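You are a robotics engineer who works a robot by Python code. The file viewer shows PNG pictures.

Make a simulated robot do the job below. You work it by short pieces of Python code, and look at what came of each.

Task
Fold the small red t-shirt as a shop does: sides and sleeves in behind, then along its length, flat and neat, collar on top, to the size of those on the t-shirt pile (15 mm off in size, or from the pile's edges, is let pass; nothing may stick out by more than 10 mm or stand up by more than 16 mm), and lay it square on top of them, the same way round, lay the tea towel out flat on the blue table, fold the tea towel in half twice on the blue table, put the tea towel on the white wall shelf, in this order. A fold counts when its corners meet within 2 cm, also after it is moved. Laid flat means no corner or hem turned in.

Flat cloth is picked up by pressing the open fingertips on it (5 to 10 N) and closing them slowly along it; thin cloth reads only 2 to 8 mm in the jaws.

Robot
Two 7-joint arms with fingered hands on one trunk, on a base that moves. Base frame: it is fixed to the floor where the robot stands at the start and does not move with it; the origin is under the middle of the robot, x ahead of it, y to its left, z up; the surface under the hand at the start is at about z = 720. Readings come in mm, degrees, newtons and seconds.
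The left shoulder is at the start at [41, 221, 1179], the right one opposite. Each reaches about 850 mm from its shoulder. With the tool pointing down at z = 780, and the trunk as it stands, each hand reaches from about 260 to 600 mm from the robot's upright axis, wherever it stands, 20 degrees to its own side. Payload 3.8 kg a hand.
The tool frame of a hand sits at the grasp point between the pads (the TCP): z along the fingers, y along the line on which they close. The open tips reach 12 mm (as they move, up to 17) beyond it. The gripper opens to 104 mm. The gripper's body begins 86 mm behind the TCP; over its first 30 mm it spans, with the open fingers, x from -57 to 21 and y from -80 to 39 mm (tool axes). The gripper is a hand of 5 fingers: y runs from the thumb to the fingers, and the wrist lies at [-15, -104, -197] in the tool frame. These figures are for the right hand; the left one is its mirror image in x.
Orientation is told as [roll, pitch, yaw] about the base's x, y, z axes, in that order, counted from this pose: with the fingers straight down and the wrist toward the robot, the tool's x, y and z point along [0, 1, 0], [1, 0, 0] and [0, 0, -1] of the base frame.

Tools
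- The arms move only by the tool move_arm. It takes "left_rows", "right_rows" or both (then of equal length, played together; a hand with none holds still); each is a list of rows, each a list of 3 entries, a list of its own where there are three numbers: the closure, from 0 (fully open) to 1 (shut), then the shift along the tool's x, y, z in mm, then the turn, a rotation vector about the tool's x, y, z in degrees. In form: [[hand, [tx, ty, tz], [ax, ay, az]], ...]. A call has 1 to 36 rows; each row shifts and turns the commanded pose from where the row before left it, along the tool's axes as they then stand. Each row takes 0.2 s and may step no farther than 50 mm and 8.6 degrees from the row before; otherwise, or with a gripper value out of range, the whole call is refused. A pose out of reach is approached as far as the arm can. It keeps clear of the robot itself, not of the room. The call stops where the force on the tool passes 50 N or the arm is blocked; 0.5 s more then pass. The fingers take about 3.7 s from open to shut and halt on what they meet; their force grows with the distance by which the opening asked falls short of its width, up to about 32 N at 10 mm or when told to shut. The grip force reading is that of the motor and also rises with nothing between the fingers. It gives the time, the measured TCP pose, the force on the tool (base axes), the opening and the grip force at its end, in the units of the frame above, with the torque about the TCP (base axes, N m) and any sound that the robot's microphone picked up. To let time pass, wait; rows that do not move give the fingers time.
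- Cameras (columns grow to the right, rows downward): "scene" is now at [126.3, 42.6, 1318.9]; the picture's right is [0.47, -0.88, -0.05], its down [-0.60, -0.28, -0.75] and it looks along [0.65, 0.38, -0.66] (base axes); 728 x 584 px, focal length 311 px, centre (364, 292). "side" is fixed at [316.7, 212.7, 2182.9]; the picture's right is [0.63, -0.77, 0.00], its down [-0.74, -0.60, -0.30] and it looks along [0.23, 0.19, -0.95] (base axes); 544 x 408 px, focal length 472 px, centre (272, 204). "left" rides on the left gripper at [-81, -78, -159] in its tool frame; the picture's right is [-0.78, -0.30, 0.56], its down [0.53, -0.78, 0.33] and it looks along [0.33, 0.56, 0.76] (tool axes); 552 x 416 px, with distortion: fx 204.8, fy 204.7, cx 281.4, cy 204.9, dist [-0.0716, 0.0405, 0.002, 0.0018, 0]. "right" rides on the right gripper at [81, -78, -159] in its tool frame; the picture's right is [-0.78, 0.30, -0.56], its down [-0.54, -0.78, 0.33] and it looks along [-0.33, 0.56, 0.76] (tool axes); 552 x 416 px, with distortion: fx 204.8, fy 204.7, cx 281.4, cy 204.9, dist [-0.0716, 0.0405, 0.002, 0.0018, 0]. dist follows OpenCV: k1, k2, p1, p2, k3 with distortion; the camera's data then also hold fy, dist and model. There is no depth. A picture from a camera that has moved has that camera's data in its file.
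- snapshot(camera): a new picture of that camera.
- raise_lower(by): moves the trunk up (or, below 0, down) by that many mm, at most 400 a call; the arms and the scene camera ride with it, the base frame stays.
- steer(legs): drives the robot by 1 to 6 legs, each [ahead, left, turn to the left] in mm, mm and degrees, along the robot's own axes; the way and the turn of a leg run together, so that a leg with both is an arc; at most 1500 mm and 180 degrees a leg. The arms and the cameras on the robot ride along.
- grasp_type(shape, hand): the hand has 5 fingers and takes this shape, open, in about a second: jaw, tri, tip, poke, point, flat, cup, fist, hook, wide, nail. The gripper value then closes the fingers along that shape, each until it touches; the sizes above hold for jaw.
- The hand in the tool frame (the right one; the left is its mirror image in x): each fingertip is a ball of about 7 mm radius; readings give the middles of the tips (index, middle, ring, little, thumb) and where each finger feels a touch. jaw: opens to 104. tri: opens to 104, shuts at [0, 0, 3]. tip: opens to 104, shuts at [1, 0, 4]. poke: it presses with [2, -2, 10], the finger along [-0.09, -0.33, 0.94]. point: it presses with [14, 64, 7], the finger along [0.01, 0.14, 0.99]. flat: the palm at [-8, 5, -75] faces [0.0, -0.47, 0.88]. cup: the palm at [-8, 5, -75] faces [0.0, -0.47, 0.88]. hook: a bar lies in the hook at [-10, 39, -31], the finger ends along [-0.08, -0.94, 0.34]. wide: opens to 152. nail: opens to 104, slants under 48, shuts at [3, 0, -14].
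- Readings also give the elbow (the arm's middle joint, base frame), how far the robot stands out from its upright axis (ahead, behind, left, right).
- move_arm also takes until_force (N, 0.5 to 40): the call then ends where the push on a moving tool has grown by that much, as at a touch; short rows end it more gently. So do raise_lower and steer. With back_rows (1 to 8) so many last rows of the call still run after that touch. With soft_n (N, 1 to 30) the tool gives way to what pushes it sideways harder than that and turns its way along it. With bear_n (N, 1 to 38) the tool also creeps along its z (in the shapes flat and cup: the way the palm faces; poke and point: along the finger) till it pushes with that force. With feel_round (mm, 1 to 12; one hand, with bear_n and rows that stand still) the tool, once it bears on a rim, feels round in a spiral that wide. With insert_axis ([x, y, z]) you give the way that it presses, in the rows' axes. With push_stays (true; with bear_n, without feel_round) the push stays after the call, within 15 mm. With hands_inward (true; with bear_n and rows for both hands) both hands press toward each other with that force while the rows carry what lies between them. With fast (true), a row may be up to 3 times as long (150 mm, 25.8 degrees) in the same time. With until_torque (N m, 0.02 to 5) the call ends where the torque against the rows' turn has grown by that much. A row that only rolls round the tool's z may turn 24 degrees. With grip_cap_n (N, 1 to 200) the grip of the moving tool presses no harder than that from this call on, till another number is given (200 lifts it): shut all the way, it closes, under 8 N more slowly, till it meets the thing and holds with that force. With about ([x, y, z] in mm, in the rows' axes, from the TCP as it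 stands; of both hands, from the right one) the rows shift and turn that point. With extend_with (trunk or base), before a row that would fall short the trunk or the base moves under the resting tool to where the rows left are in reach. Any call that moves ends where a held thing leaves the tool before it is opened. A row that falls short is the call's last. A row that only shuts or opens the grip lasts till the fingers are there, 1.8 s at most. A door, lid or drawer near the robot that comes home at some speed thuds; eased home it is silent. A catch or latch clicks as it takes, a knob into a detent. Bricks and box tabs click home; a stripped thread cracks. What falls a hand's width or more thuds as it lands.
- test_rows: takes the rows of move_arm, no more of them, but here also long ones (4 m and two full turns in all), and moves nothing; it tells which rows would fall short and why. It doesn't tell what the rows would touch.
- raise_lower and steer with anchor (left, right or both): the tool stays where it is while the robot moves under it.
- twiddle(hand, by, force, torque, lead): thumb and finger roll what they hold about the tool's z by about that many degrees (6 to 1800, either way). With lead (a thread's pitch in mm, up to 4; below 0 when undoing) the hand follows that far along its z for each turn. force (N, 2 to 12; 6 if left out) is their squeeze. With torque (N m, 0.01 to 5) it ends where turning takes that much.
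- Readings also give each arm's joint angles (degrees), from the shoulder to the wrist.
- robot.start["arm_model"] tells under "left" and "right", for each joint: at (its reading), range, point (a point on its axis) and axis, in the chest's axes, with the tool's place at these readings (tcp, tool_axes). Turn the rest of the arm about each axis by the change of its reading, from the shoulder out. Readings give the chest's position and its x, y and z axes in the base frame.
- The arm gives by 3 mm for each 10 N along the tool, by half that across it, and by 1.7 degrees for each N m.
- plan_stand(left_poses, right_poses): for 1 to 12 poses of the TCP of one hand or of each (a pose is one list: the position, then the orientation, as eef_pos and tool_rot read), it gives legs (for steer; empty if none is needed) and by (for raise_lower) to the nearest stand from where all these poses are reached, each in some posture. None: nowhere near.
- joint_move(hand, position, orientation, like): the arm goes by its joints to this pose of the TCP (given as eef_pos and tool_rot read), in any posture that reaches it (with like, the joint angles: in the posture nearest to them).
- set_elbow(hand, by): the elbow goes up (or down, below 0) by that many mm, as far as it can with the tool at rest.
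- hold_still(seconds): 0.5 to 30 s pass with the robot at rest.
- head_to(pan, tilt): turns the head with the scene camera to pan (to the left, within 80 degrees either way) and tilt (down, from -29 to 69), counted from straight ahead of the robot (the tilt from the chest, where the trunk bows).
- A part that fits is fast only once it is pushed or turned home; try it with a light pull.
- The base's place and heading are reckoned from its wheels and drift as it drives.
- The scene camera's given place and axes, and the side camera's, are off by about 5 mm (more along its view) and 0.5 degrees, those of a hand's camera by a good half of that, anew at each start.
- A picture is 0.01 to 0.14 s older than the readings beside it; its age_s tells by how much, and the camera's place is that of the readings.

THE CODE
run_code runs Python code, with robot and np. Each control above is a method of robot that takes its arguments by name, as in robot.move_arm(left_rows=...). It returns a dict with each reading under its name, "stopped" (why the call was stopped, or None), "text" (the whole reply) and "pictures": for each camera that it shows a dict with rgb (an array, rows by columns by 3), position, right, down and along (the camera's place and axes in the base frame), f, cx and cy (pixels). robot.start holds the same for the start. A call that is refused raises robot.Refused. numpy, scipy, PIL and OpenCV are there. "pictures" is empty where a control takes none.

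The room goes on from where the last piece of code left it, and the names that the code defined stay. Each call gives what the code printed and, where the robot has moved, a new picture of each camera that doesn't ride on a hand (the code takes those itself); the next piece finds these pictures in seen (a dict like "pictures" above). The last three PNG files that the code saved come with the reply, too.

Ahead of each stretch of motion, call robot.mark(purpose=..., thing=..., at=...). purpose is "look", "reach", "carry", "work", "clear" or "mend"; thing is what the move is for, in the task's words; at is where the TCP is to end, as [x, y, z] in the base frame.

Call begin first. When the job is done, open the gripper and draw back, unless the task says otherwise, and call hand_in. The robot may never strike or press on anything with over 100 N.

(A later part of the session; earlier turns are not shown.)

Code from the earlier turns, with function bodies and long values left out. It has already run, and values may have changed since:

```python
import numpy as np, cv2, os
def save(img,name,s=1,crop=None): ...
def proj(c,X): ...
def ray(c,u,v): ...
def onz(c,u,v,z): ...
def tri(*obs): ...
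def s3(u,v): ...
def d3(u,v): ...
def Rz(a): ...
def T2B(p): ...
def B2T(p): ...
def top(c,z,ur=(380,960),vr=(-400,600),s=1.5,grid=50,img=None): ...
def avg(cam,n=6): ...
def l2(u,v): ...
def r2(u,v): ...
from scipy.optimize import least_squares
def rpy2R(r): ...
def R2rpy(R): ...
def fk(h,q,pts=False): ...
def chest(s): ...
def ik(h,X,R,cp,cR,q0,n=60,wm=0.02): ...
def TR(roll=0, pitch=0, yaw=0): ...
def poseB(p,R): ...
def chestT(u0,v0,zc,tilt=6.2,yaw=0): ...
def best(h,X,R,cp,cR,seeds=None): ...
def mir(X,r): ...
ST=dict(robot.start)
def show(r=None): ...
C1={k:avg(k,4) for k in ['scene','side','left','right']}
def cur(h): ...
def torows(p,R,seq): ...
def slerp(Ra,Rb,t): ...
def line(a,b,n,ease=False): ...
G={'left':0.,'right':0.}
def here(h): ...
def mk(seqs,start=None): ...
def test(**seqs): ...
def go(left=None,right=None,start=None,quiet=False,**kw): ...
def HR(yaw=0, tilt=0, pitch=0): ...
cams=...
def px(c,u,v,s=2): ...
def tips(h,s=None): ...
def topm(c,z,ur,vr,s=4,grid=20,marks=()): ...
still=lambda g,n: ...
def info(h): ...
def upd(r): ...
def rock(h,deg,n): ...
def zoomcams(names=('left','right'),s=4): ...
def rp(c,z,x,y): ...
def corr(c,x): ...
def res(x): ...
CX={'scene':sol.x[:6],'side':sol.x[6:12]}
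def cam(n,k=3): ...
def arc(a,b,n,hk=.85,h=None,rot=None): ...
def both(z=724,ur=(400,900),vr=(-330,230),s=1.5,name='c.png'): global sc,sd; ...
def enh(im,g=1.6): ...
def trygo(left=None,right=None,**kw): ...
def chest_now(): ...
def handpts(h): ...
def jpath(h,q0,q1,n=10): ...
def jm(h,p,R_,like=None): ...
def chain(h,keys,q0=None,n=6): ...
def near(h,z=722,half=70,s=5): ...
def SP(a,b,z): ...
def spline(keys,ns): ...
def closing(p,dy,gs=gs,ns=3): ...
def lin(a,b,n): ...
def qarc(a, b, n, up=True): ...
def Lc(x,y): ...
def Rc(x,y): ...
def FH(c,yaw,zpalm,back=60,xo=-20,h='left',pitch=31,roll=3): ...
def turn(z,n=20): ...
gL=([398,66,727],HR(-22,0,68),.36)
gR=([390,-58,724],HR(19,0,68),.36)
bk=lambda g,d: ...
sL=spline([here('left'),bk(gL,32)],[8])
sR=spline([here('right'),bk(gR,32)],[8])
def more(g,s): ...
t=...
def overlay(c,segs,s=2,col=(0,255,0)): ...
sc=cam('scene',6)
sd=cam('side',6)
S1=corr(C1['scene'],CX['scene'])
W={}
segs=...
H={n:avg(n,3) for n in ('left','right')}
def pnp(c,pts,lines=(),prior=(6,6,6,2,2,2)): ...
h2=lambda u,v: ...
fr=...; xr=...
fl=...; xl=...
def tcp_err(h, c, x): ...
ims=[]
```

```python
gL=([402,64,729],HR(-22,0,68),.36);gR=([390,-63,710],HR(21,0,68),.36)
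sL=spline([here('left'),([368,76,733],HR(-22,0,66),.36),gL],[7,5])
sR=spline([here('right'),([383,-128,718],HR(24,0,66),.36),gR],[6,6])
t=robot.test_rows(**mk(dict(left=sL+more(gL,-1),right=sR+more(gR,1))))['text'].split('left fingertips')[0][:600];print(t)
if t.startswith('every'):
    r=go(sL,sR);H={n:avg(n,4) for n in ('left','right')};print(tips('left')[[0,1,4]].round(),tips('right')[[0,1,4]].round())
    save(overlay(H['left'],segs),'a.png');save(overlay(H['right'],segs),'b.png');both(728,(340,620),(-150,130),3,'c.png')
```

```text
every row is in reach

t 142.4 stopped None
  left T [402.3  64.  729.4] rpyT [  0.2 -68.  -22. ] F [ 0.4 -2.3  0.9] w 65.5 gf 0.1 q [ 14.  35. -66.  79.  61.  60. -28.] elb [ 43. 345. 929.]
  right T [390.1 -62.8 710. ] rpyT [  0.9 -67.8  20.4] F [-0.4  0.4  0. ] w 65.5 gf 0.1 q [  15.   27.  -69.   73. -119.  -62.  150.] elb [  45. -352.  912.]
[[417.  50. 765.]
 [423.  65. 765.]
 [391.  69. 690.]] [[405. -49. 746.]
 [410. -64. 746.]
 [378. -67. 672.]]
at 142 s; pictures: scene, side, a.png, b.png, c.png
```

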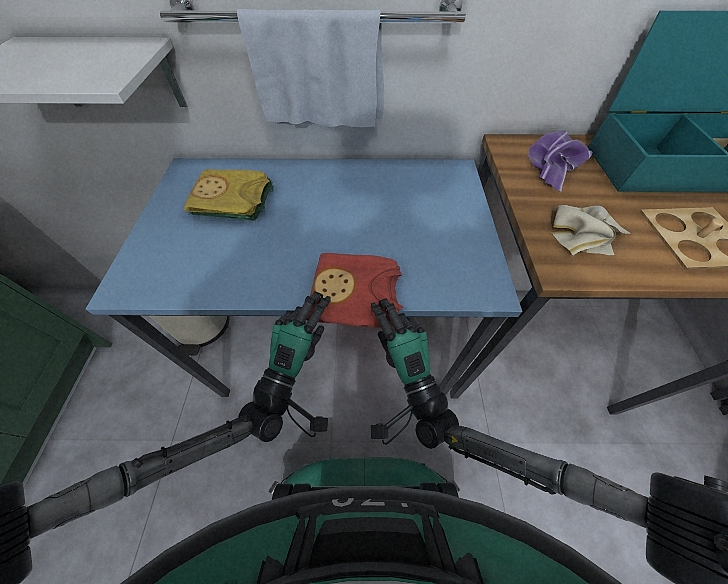

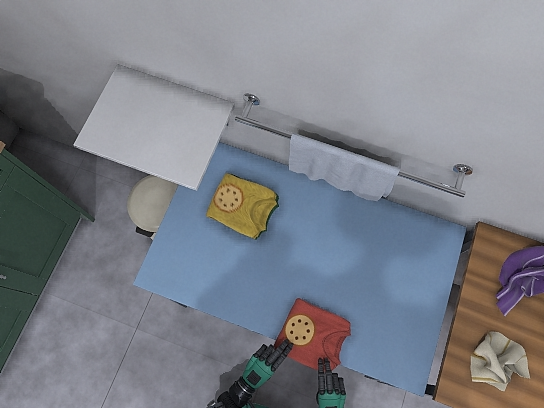

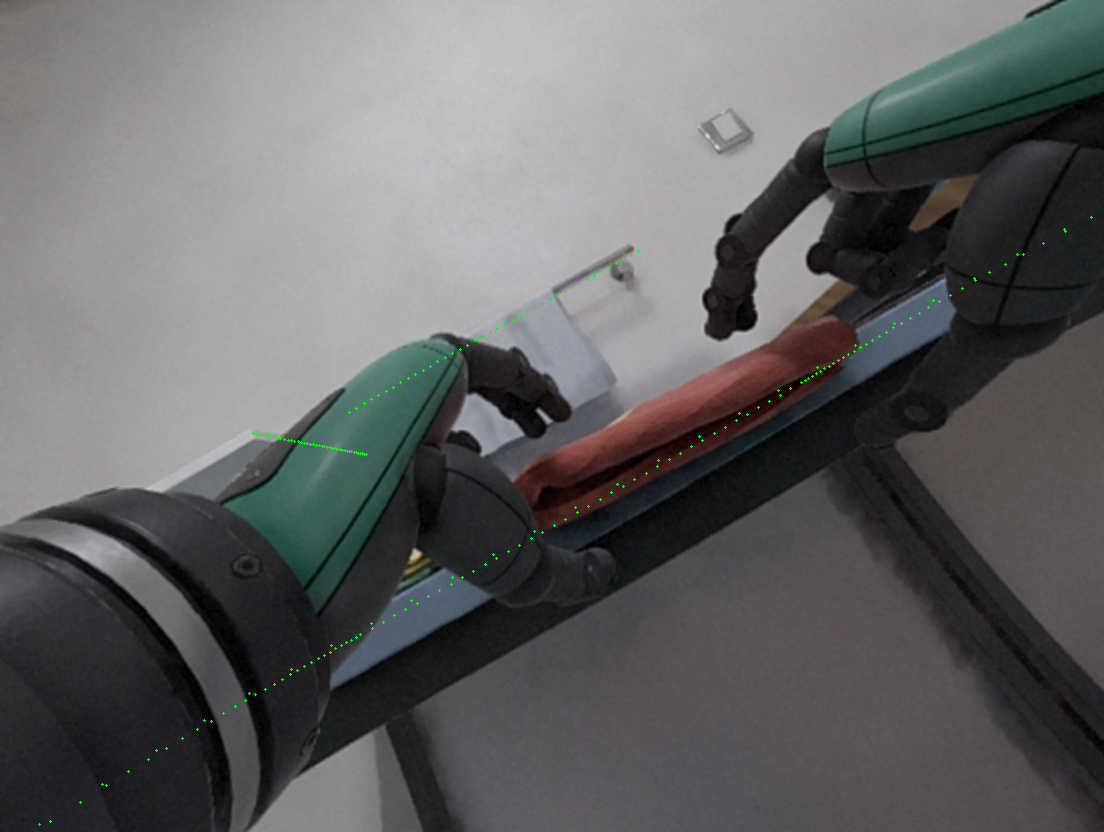

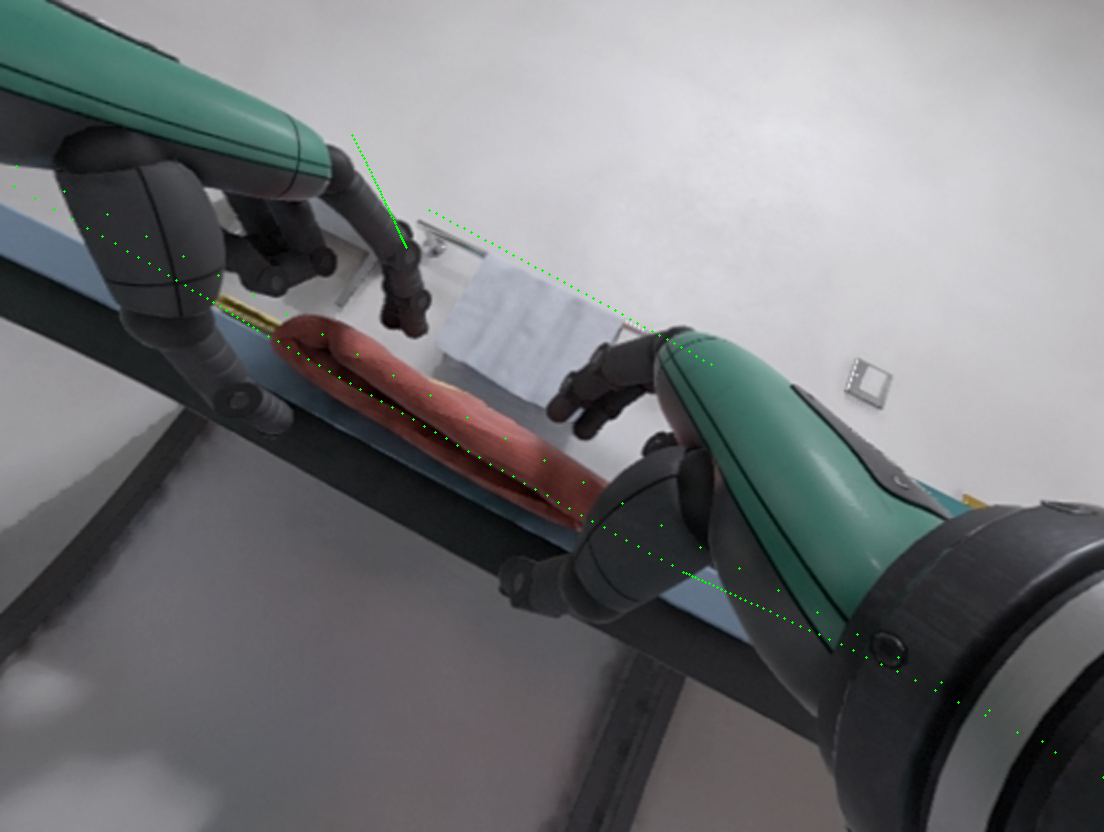

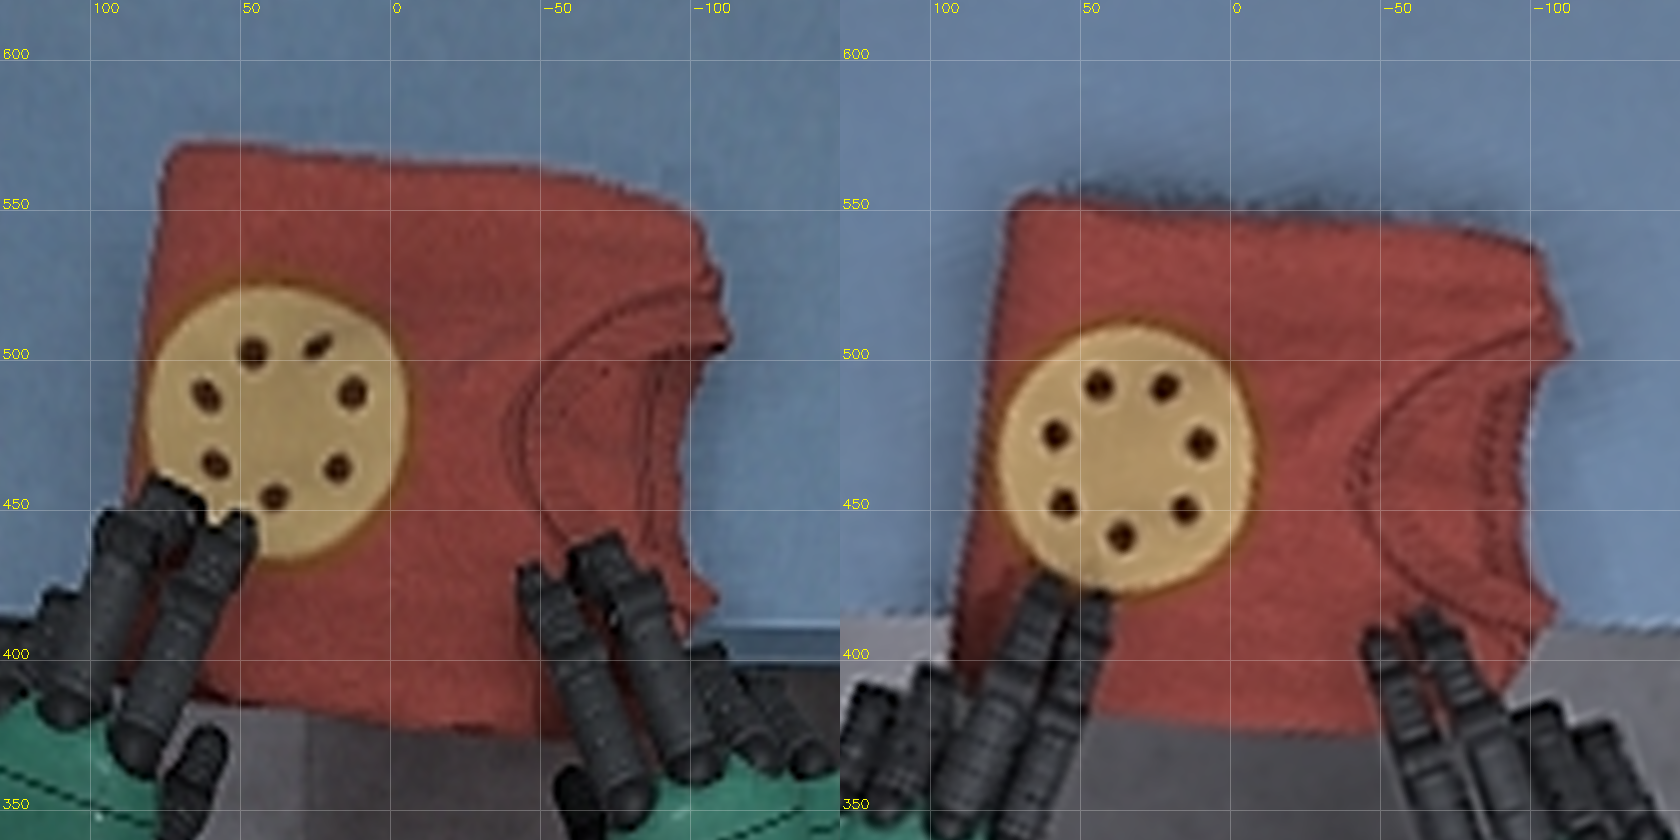

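```python
import inspect
show()
print(G)
```

```text
t 142.4 stopped None
  left T [402.3  64.  729.4] rpyT [  0.2 -68.  -22. ] F [ 0.4 -2.3  0.9] w 65.5 gf 0.1 q [ 14.  35. -66.  79.  61.  60. -28.] elb [ 43. 345. 929.]
  right T [390.1 -62.8 710. ] rpyT [  0.9 -67.8  20.4] F [-0.4  0.4  0. ] w 65.5 gf 0.1 q [  15.   27.  -69.   73. -119.  -62.  150.] elb [  45. -352.  912.]
{'left': 0.36, 'right': 0.36}
at 142 s; pictures: none, as the robot has not moved
```

```python
H=cams(('left','right'))
sc=cam('scene');sd=cam('side')
save(np.hstack([cv2.resize(sc['rgb'],None,fx=1.4,fy=1.4),cv2.resize(sd['rgb'],(1090,818))]),'c.png')
for h in ('left','right'): info(h); print(tips(h).round(1))
```

```text
left Ftool [-1.9  1.3  0.8] Mtool [ 0.109  0.241 -0.124] tips [[-7.2, 40.6, 4.4], [0.6, -41.0, 3.0]] tipz [765.4 690.3] touch None
[[417.5  50.1 765.4]
 [422.9  65.4 764.6]
 [361.2 106.8 744.1]
 [359.7 120.3 744.7]
 [390.8  69.3 690.3]]
  right Ftool [ 0.5 -0.1 -0.2] Mtool [-0.001 -0.061  0.01 ] tips [[7.7, 40.3, 4.2], [0.2, -40.3, 2.9]] tipz [745.8 671.6] touch None
[[ 405.2  -48.9  745.8]
 [ 410.4  -64.4  745.6]
 [ 349.4 -105.9  724. ]
 [ 347.2 -118.1  725.7]
 [ 378.2  -66.9  671.6]]
at 142 s; pictures: a.png, b.png
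```

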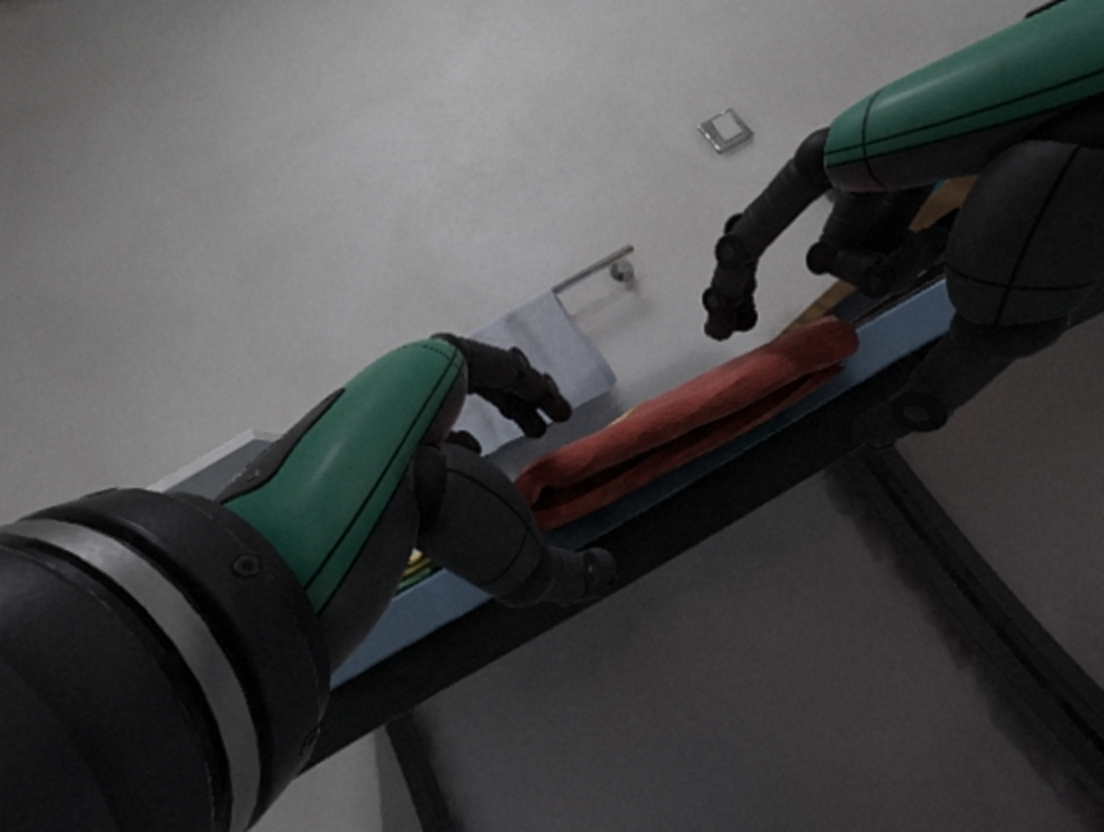

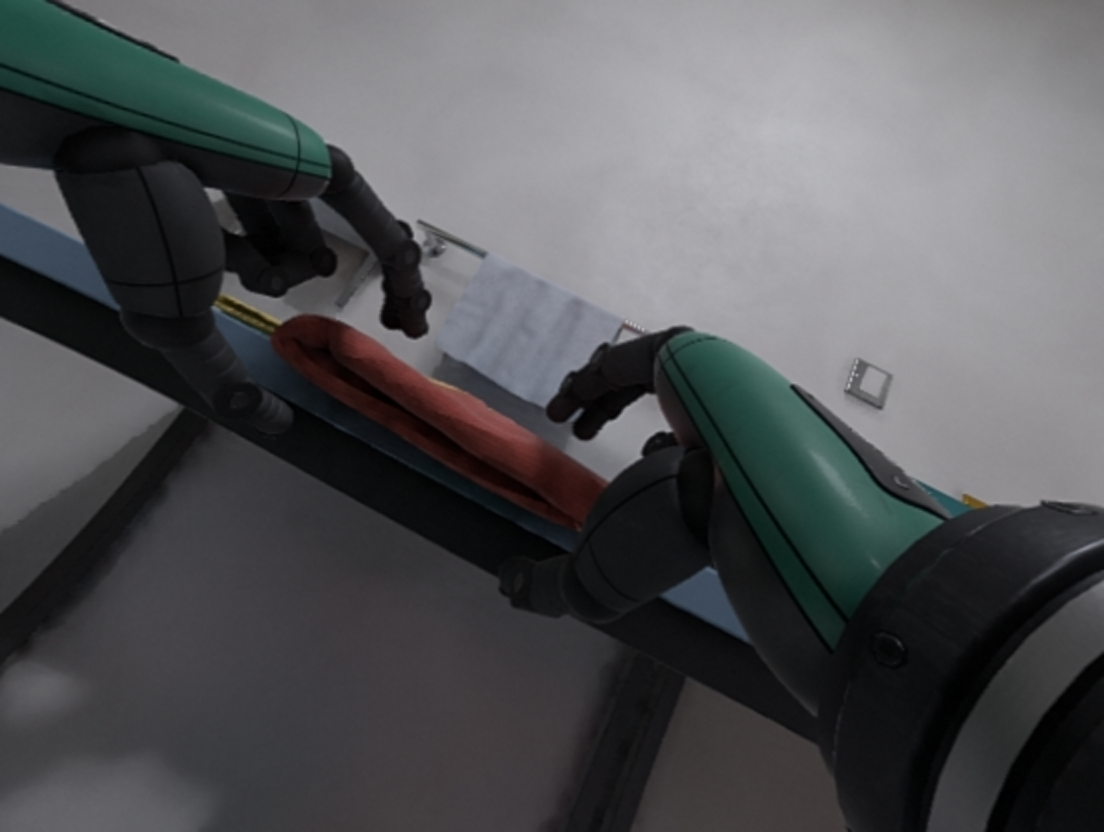

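```python
robot.mark(purpose='reach',thing='small red t-shirt',at=[float(x) for x in T2B(cur('left')[0])])
L=here('left');Rr=here('right')
gsq=[.5,.62,.74,.86,1,1,1,1]
r=go([(L[0],L[1],g) for g in gsq],[(Rr[0],Rr[1],g) for g in gsq])
for h in ('left','right'): info(h)
H=cams(('left','right'))
```

```text
t 146.1 stopped None
  left T [401.7  64.  730.6] rpyT [  0.4 -68.1 -22.2] F [-0.2 -2.9  4.5] w 6.2 gf 32.5 q [ 14.  35. -66.  79.  61.  60. -28.] elb [ 44. 346. 929.]
  right T [389.6 -62.7 710.2] rpyT [  0.9 -67.8  20.4] F [-1.6  1.1  0.8] w 5.5 gf 31.7 q [  15.   27.  -69.   73. -119.  -62.  150.] elb [  45. -352.  912.]
  left Ftool [-2.8  4.5 -0.8] Mtool [ 0.06   0.264 -0.12 ] tips [[-9.2, 11.9, 3.8], [-4.3, -5.4, 0.0]] tipz [740.2 725.6] touch None
  right Ftool [ 1.6  0.3 -1.3] Mtool [ 0.033 -0.083  0.008] tips [[4.1, 11.3, 4.0], [2.4, -5.3, 0.8]] tipz [719.2 705. ] touch None
at 147 s; pictures: scene, side, a.png, b.png
```

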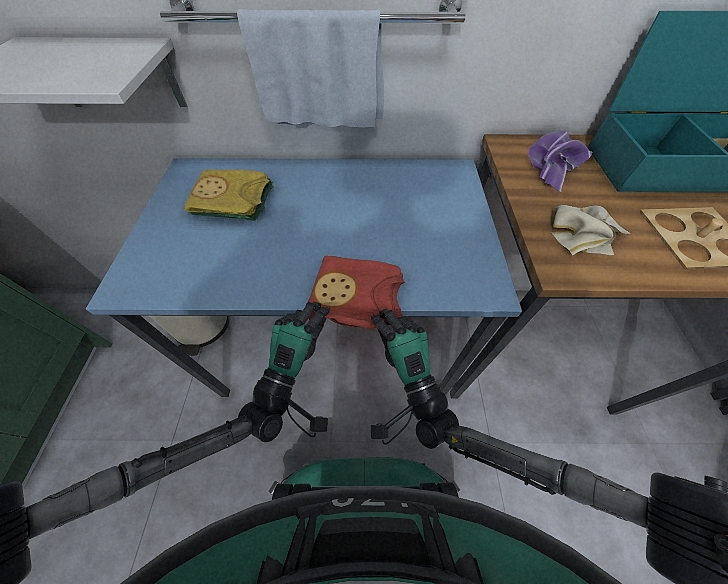

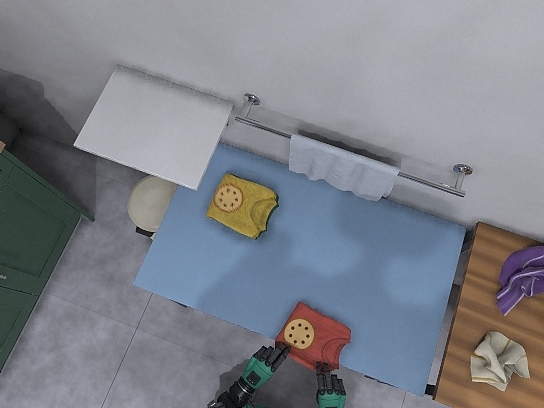

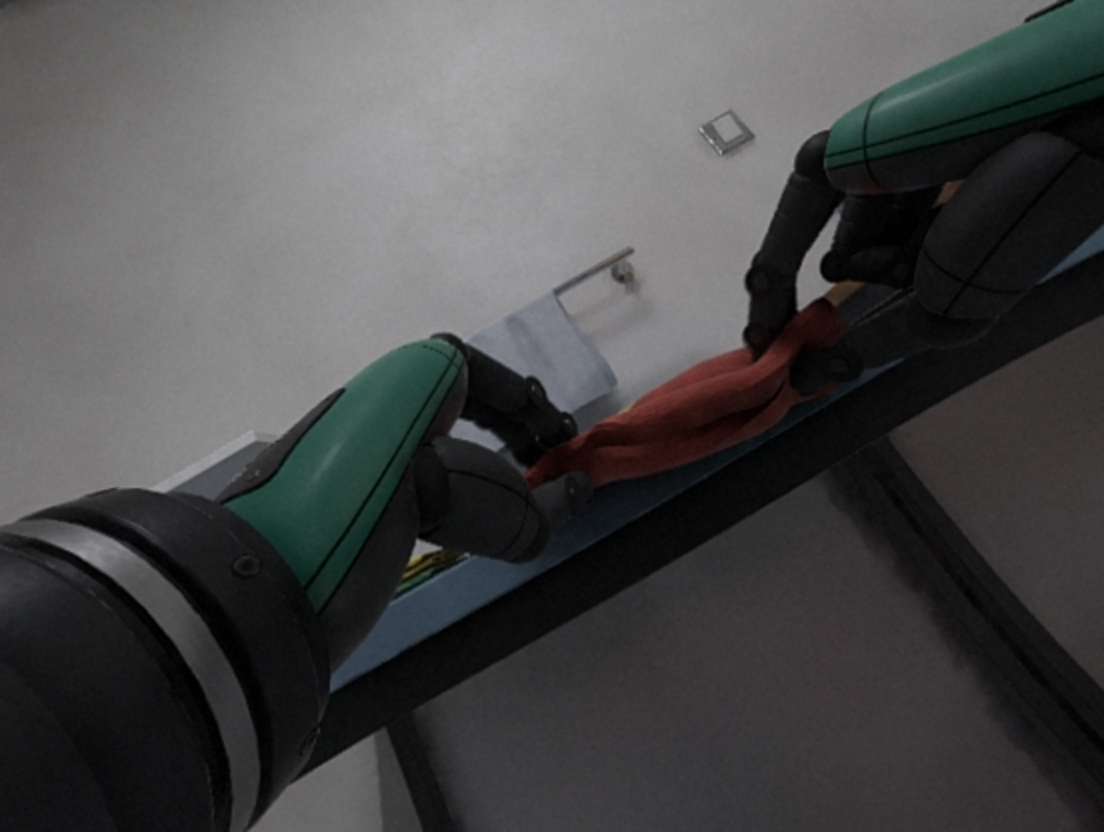

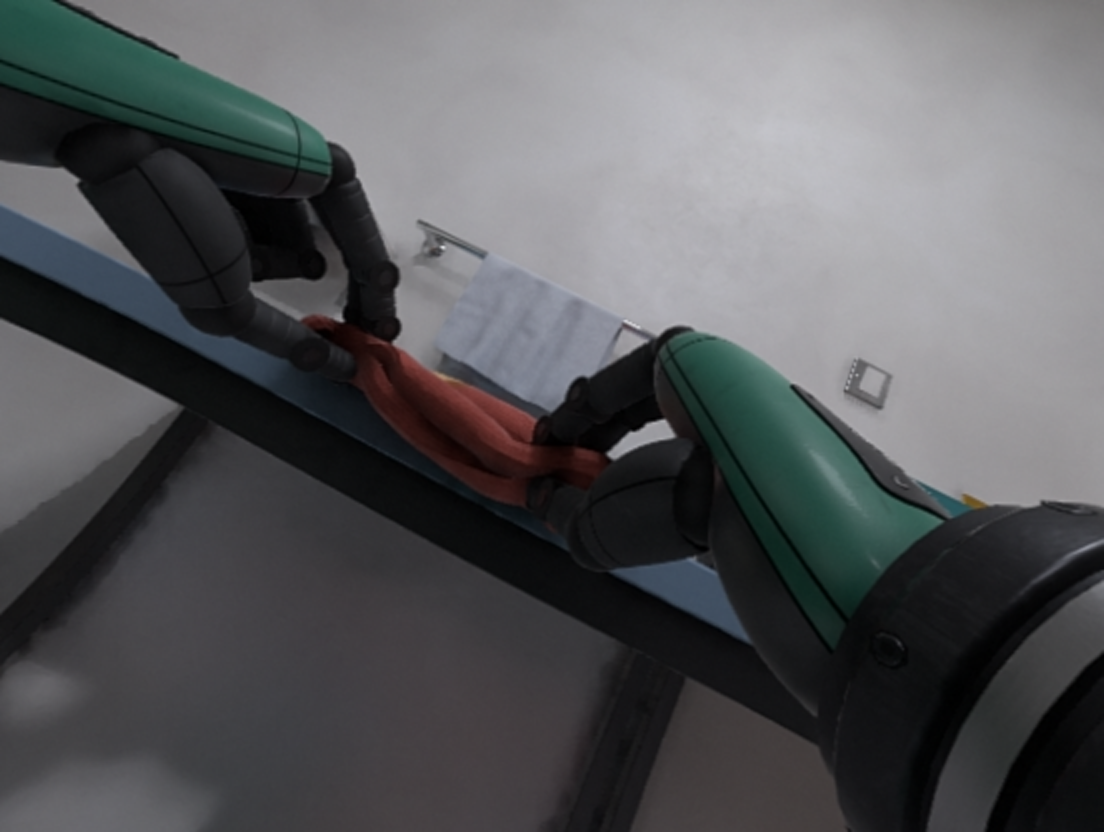

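```python
H={n:avg(n,8) for n in ('left','right')}
save(enh(H['left']['rgb'],1.6),'a.png',6,(250,135,440,260))
save(enh(H['right']['rgb'],1.6),'b.png',6,(135,140,325,280))
both(735,(330,600),(-170,150),2.5)
```

```text
at 147 s; pictures: a.png, b.png, c.png
```

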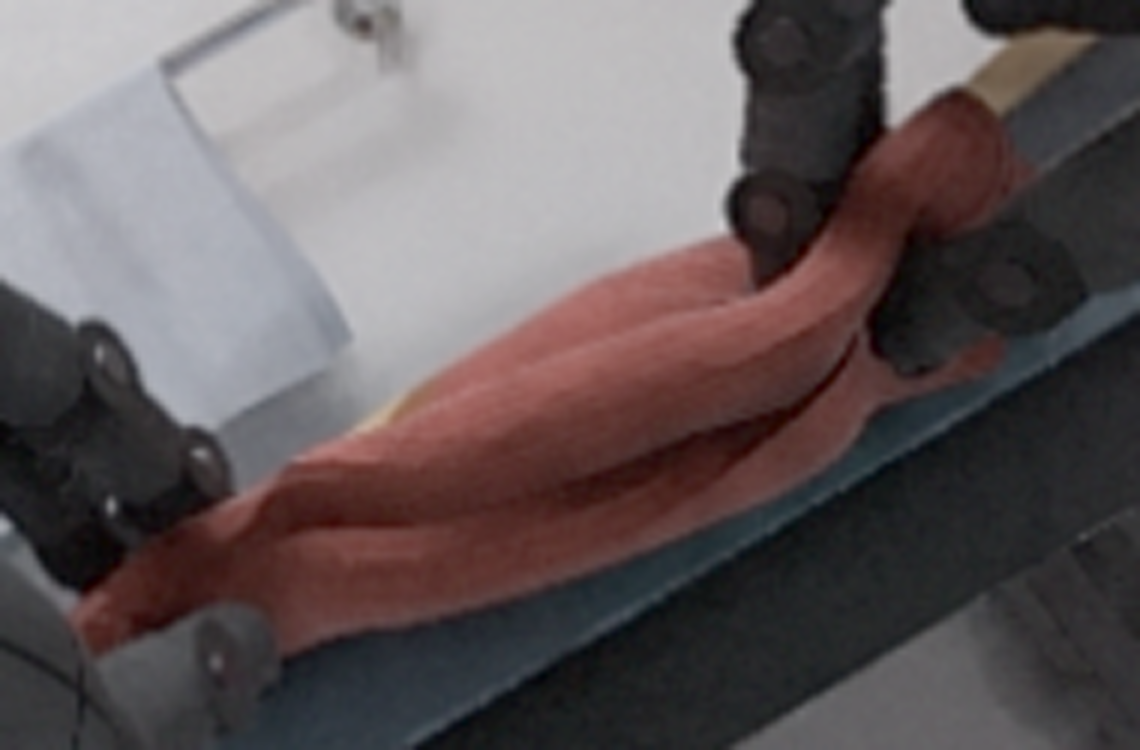

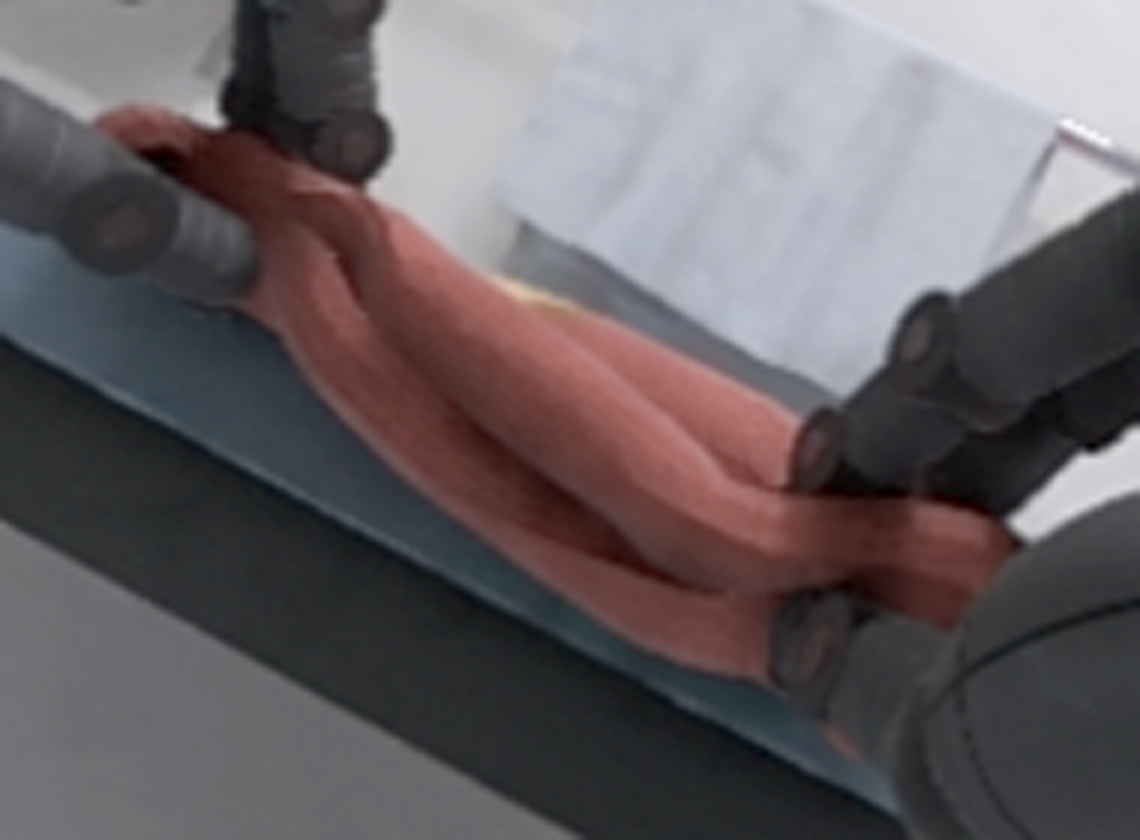

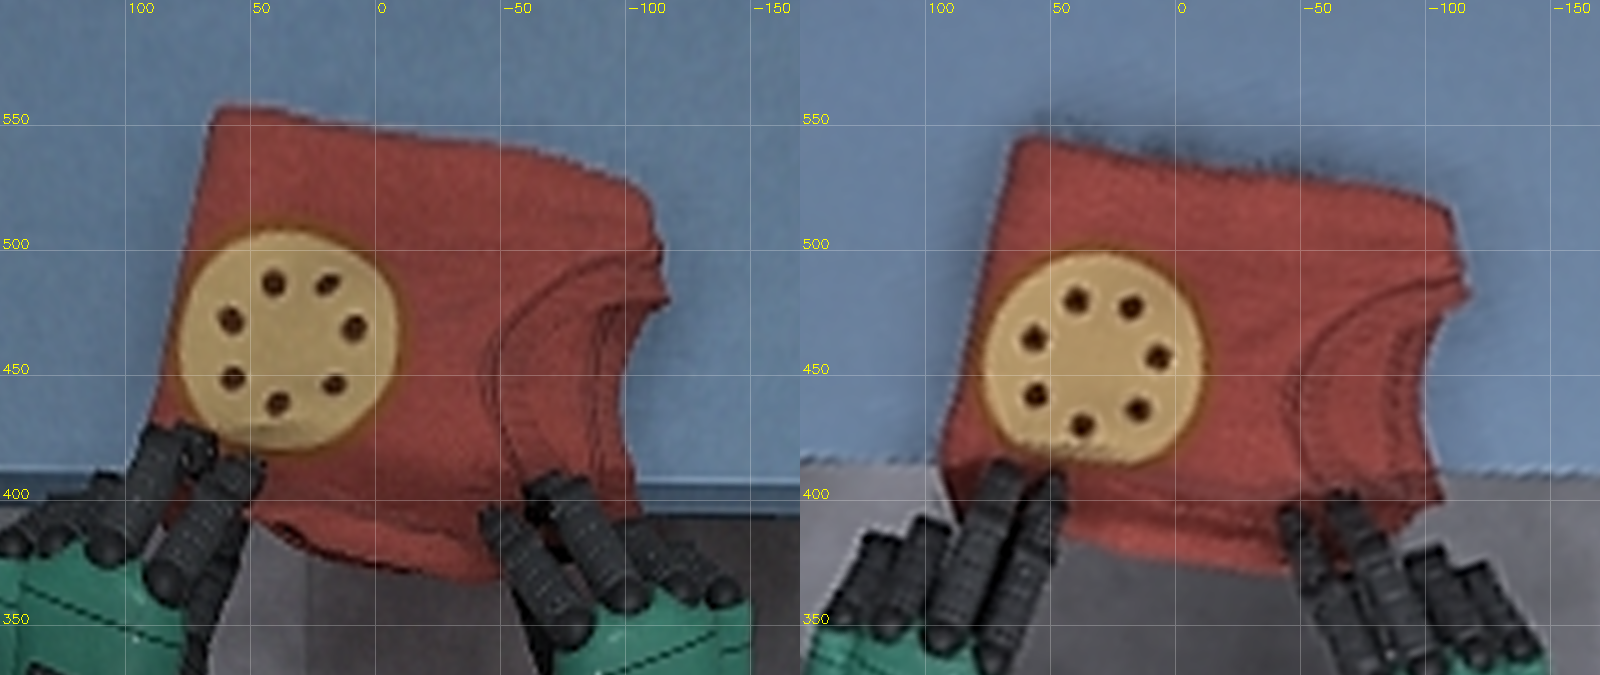

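```python
g0L=(np.array([402.,64,730]),HR(-22,0,68),1);g0R=(np.array([390.,-63,710]),HR(21,0,68),1)
def off(g,d,R_=None): return (g[0]+np.array(d,float),g[1] if R_ is None else R_,g[2])
robot.mark(purpose='carry',thing='small red t-shirt',at=[float(x) for x in T2B([710,402,772])])
r=trygo(line(g0L,off(g0L,[8,0,50]),4,True),line(g0R,off(g0R,[8,0,50]),4,True))
H={n:avg(n,6) for n in ('left','right')}
save(enh(H['left']['rgb'],1.6),'a.png',5,(240,135,450,290))
save(enh(H['right']['rgb'],1.6),'b.png',5,(125,140,335,300))
```

```text
t 148.3 stopped None
  left T [410.6  64.1 778.3] rpyT [ -0.8 -67.9 -21.6] F [ 0.6 -2.3  0.7] w 3.9 gf 32.0 q [ 12.  41. -62.  91.  65.  54. -33.] elb [ 37. 370. 943.]
  right T [398.2 -63.1 759.5] rpyT [ -0.7 -68.   21.4] F [-0.6  0.5  0. ] w 1.2 gf 32.3 q [  14.   33.  -66.   86. -114.  -57.  142.] elb [  40. -377.  923.]
at 148 s; pictures: scene, side, a.png, b.png
```

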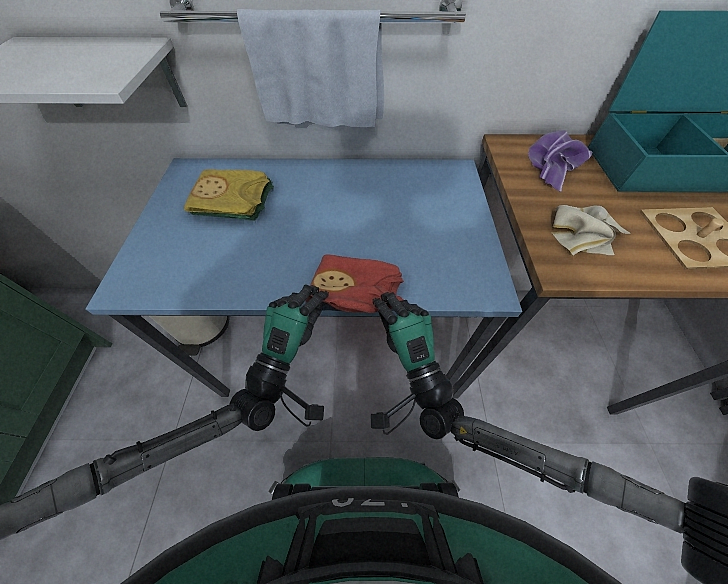

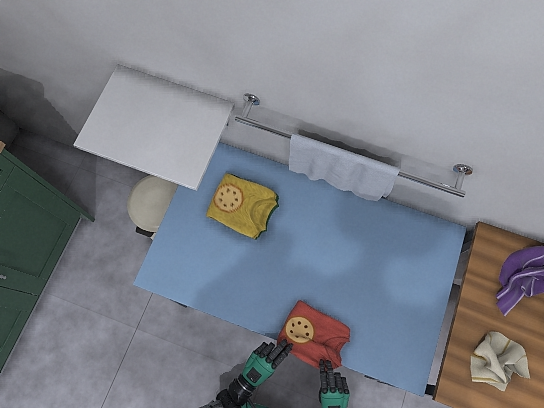

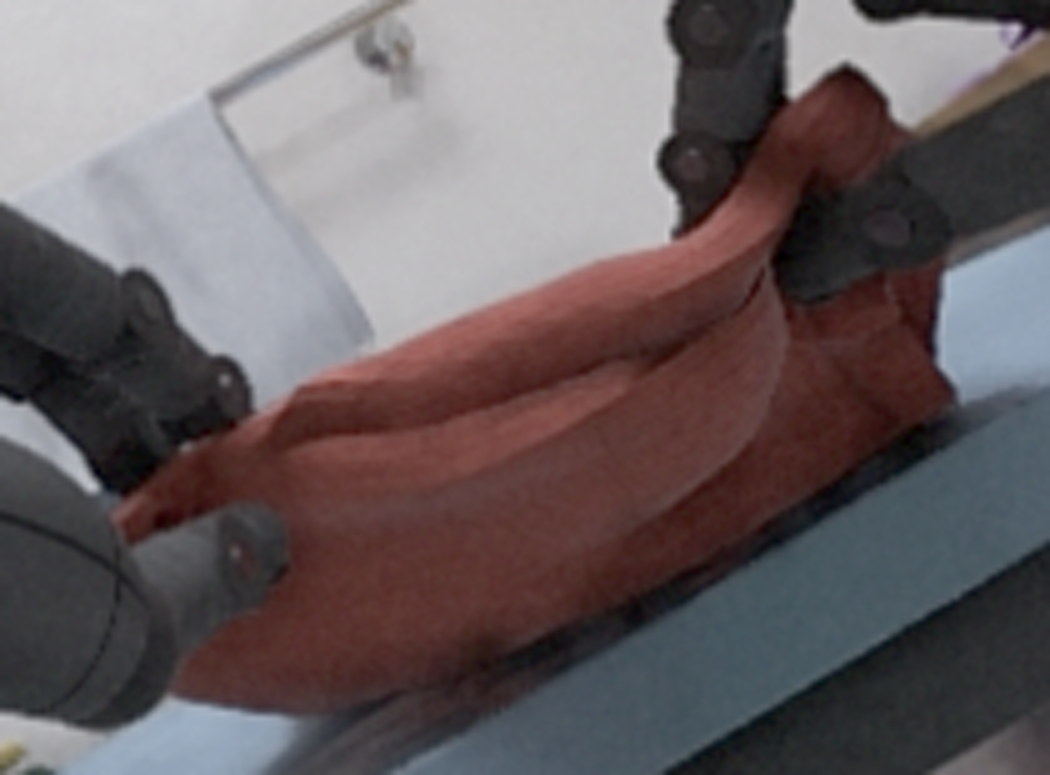

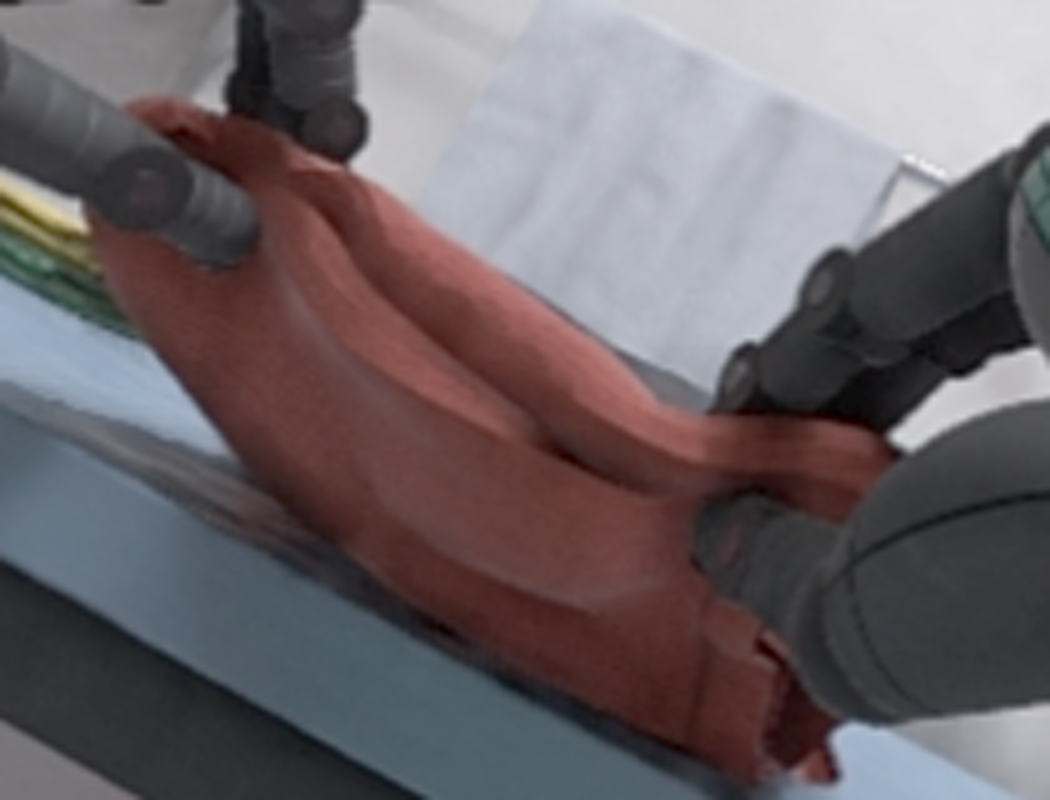

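```python
def seq(g):
    return spline([off(g,[8,0,50]),off(g,[40,0,120]),off(g,[85,0,175])],[4,4])
r=trygo(seq(g0L),seq(g0R))
H={n:avg(n,6) for n in ('left','right')}
save(enh(H['left']['rgb'],1.6),'a.png',3,(200,100,500,380))
save(enh(H['right']['rgb'],1.6),'b.png',3,(70,100,370,380))
```

```text
t 150.5 stopped None
  left T [486.3  64.  905. ] rpyT [  1.  -68.1 -22.7] F [ 0.4 -2.7  0.6] w 3.1 gf 31.6 q [ 19.  45. -52. 107.  84.  37. -48.] elb [ 64. 390. 966.]
  right T [475.2 -63.  885.9] rpyT [ -0.2 -68.1  21. ] F [-0.4  0.8 -0.7] w 1.2 gf 32.7 q [ 19.  37. -55. 104. -97. -39. 126.] elb [  64. -398.  941.]
at 152 s; pictures: scene, side, a.png, b.png
```

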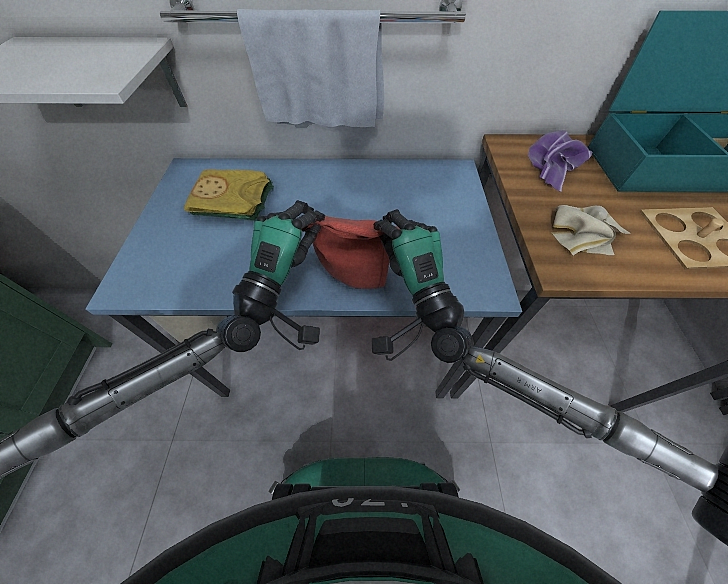

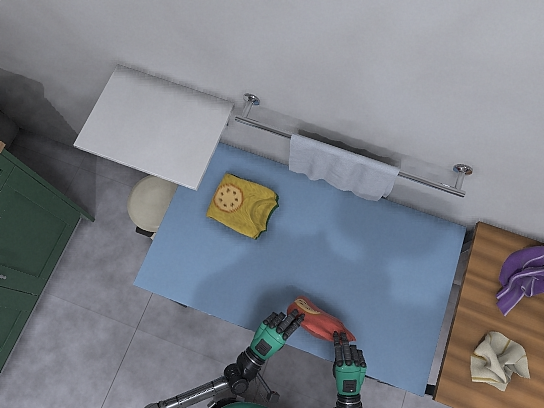

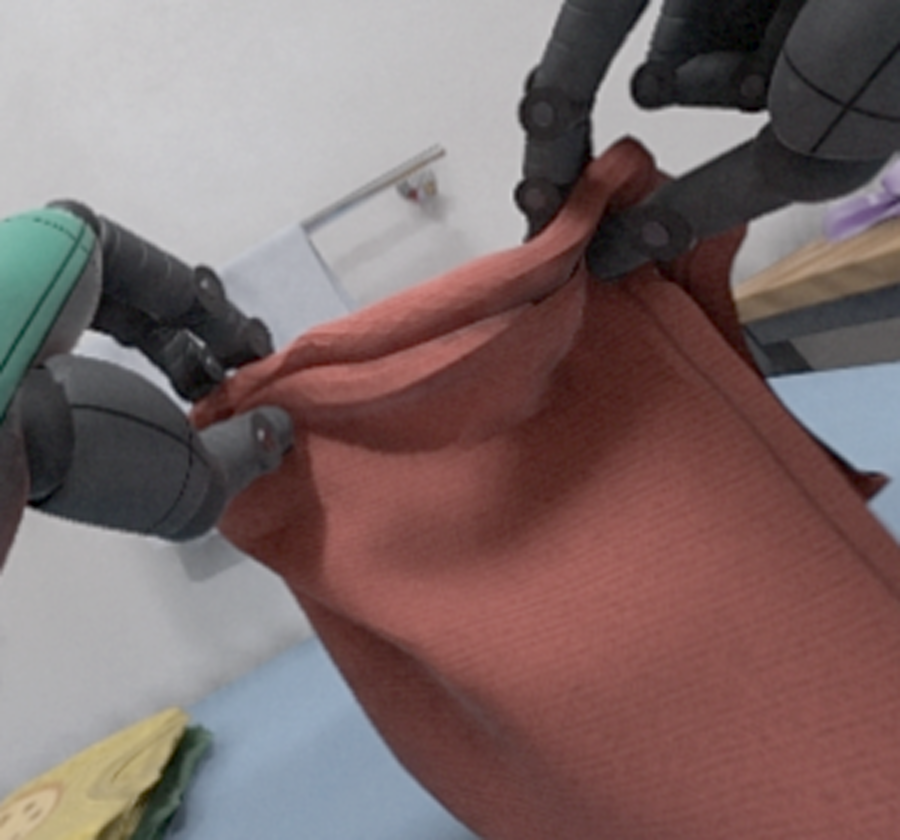

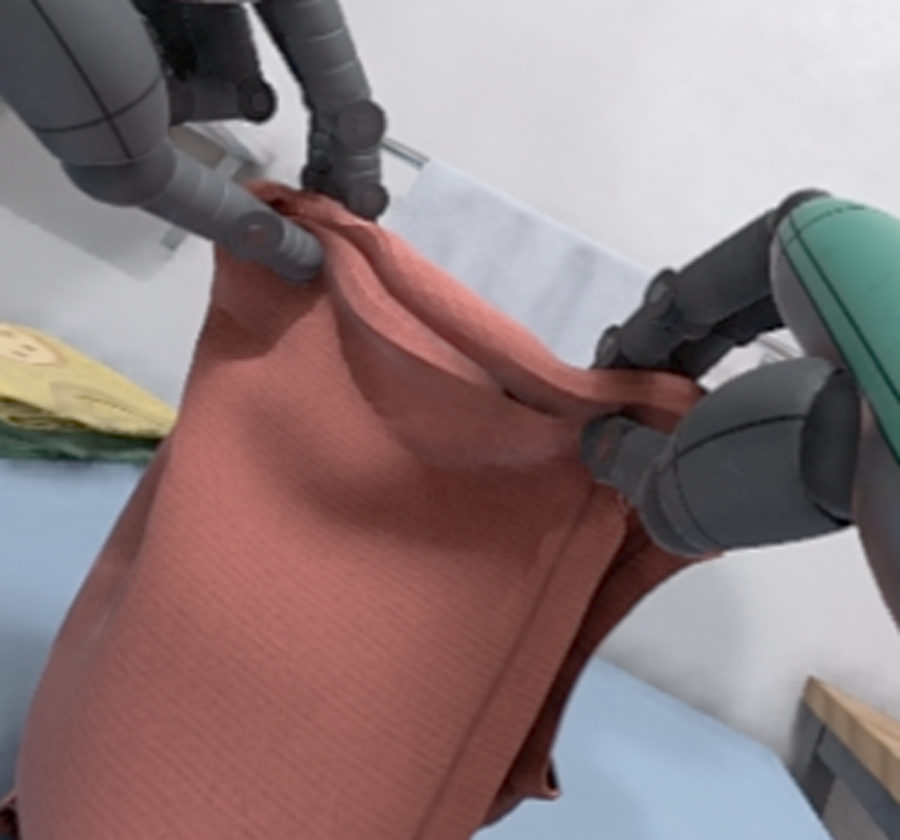

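```python
save(enh(H['left']['rgb'],1.6),'a.png',2)
save(enh(H['right']['rgb'],1.6),'b.png',2)
sc=cam('scene');sd=cam('side')
save(np.hstack([cv2.resize(enh(sc['rgb'])[190:310,290:410],None,fx=6,fy=6,interpolation=cv2.INTER_CUBIC),cv2.resize(enh(sd['rgb'])[270:390,260:380],None,fx=6,fy=6,interpolation=cv2.INTER_CUBIC)]),'c.png')
```

```text
at 155 s; pictures: a.png, b.png, c.png
```

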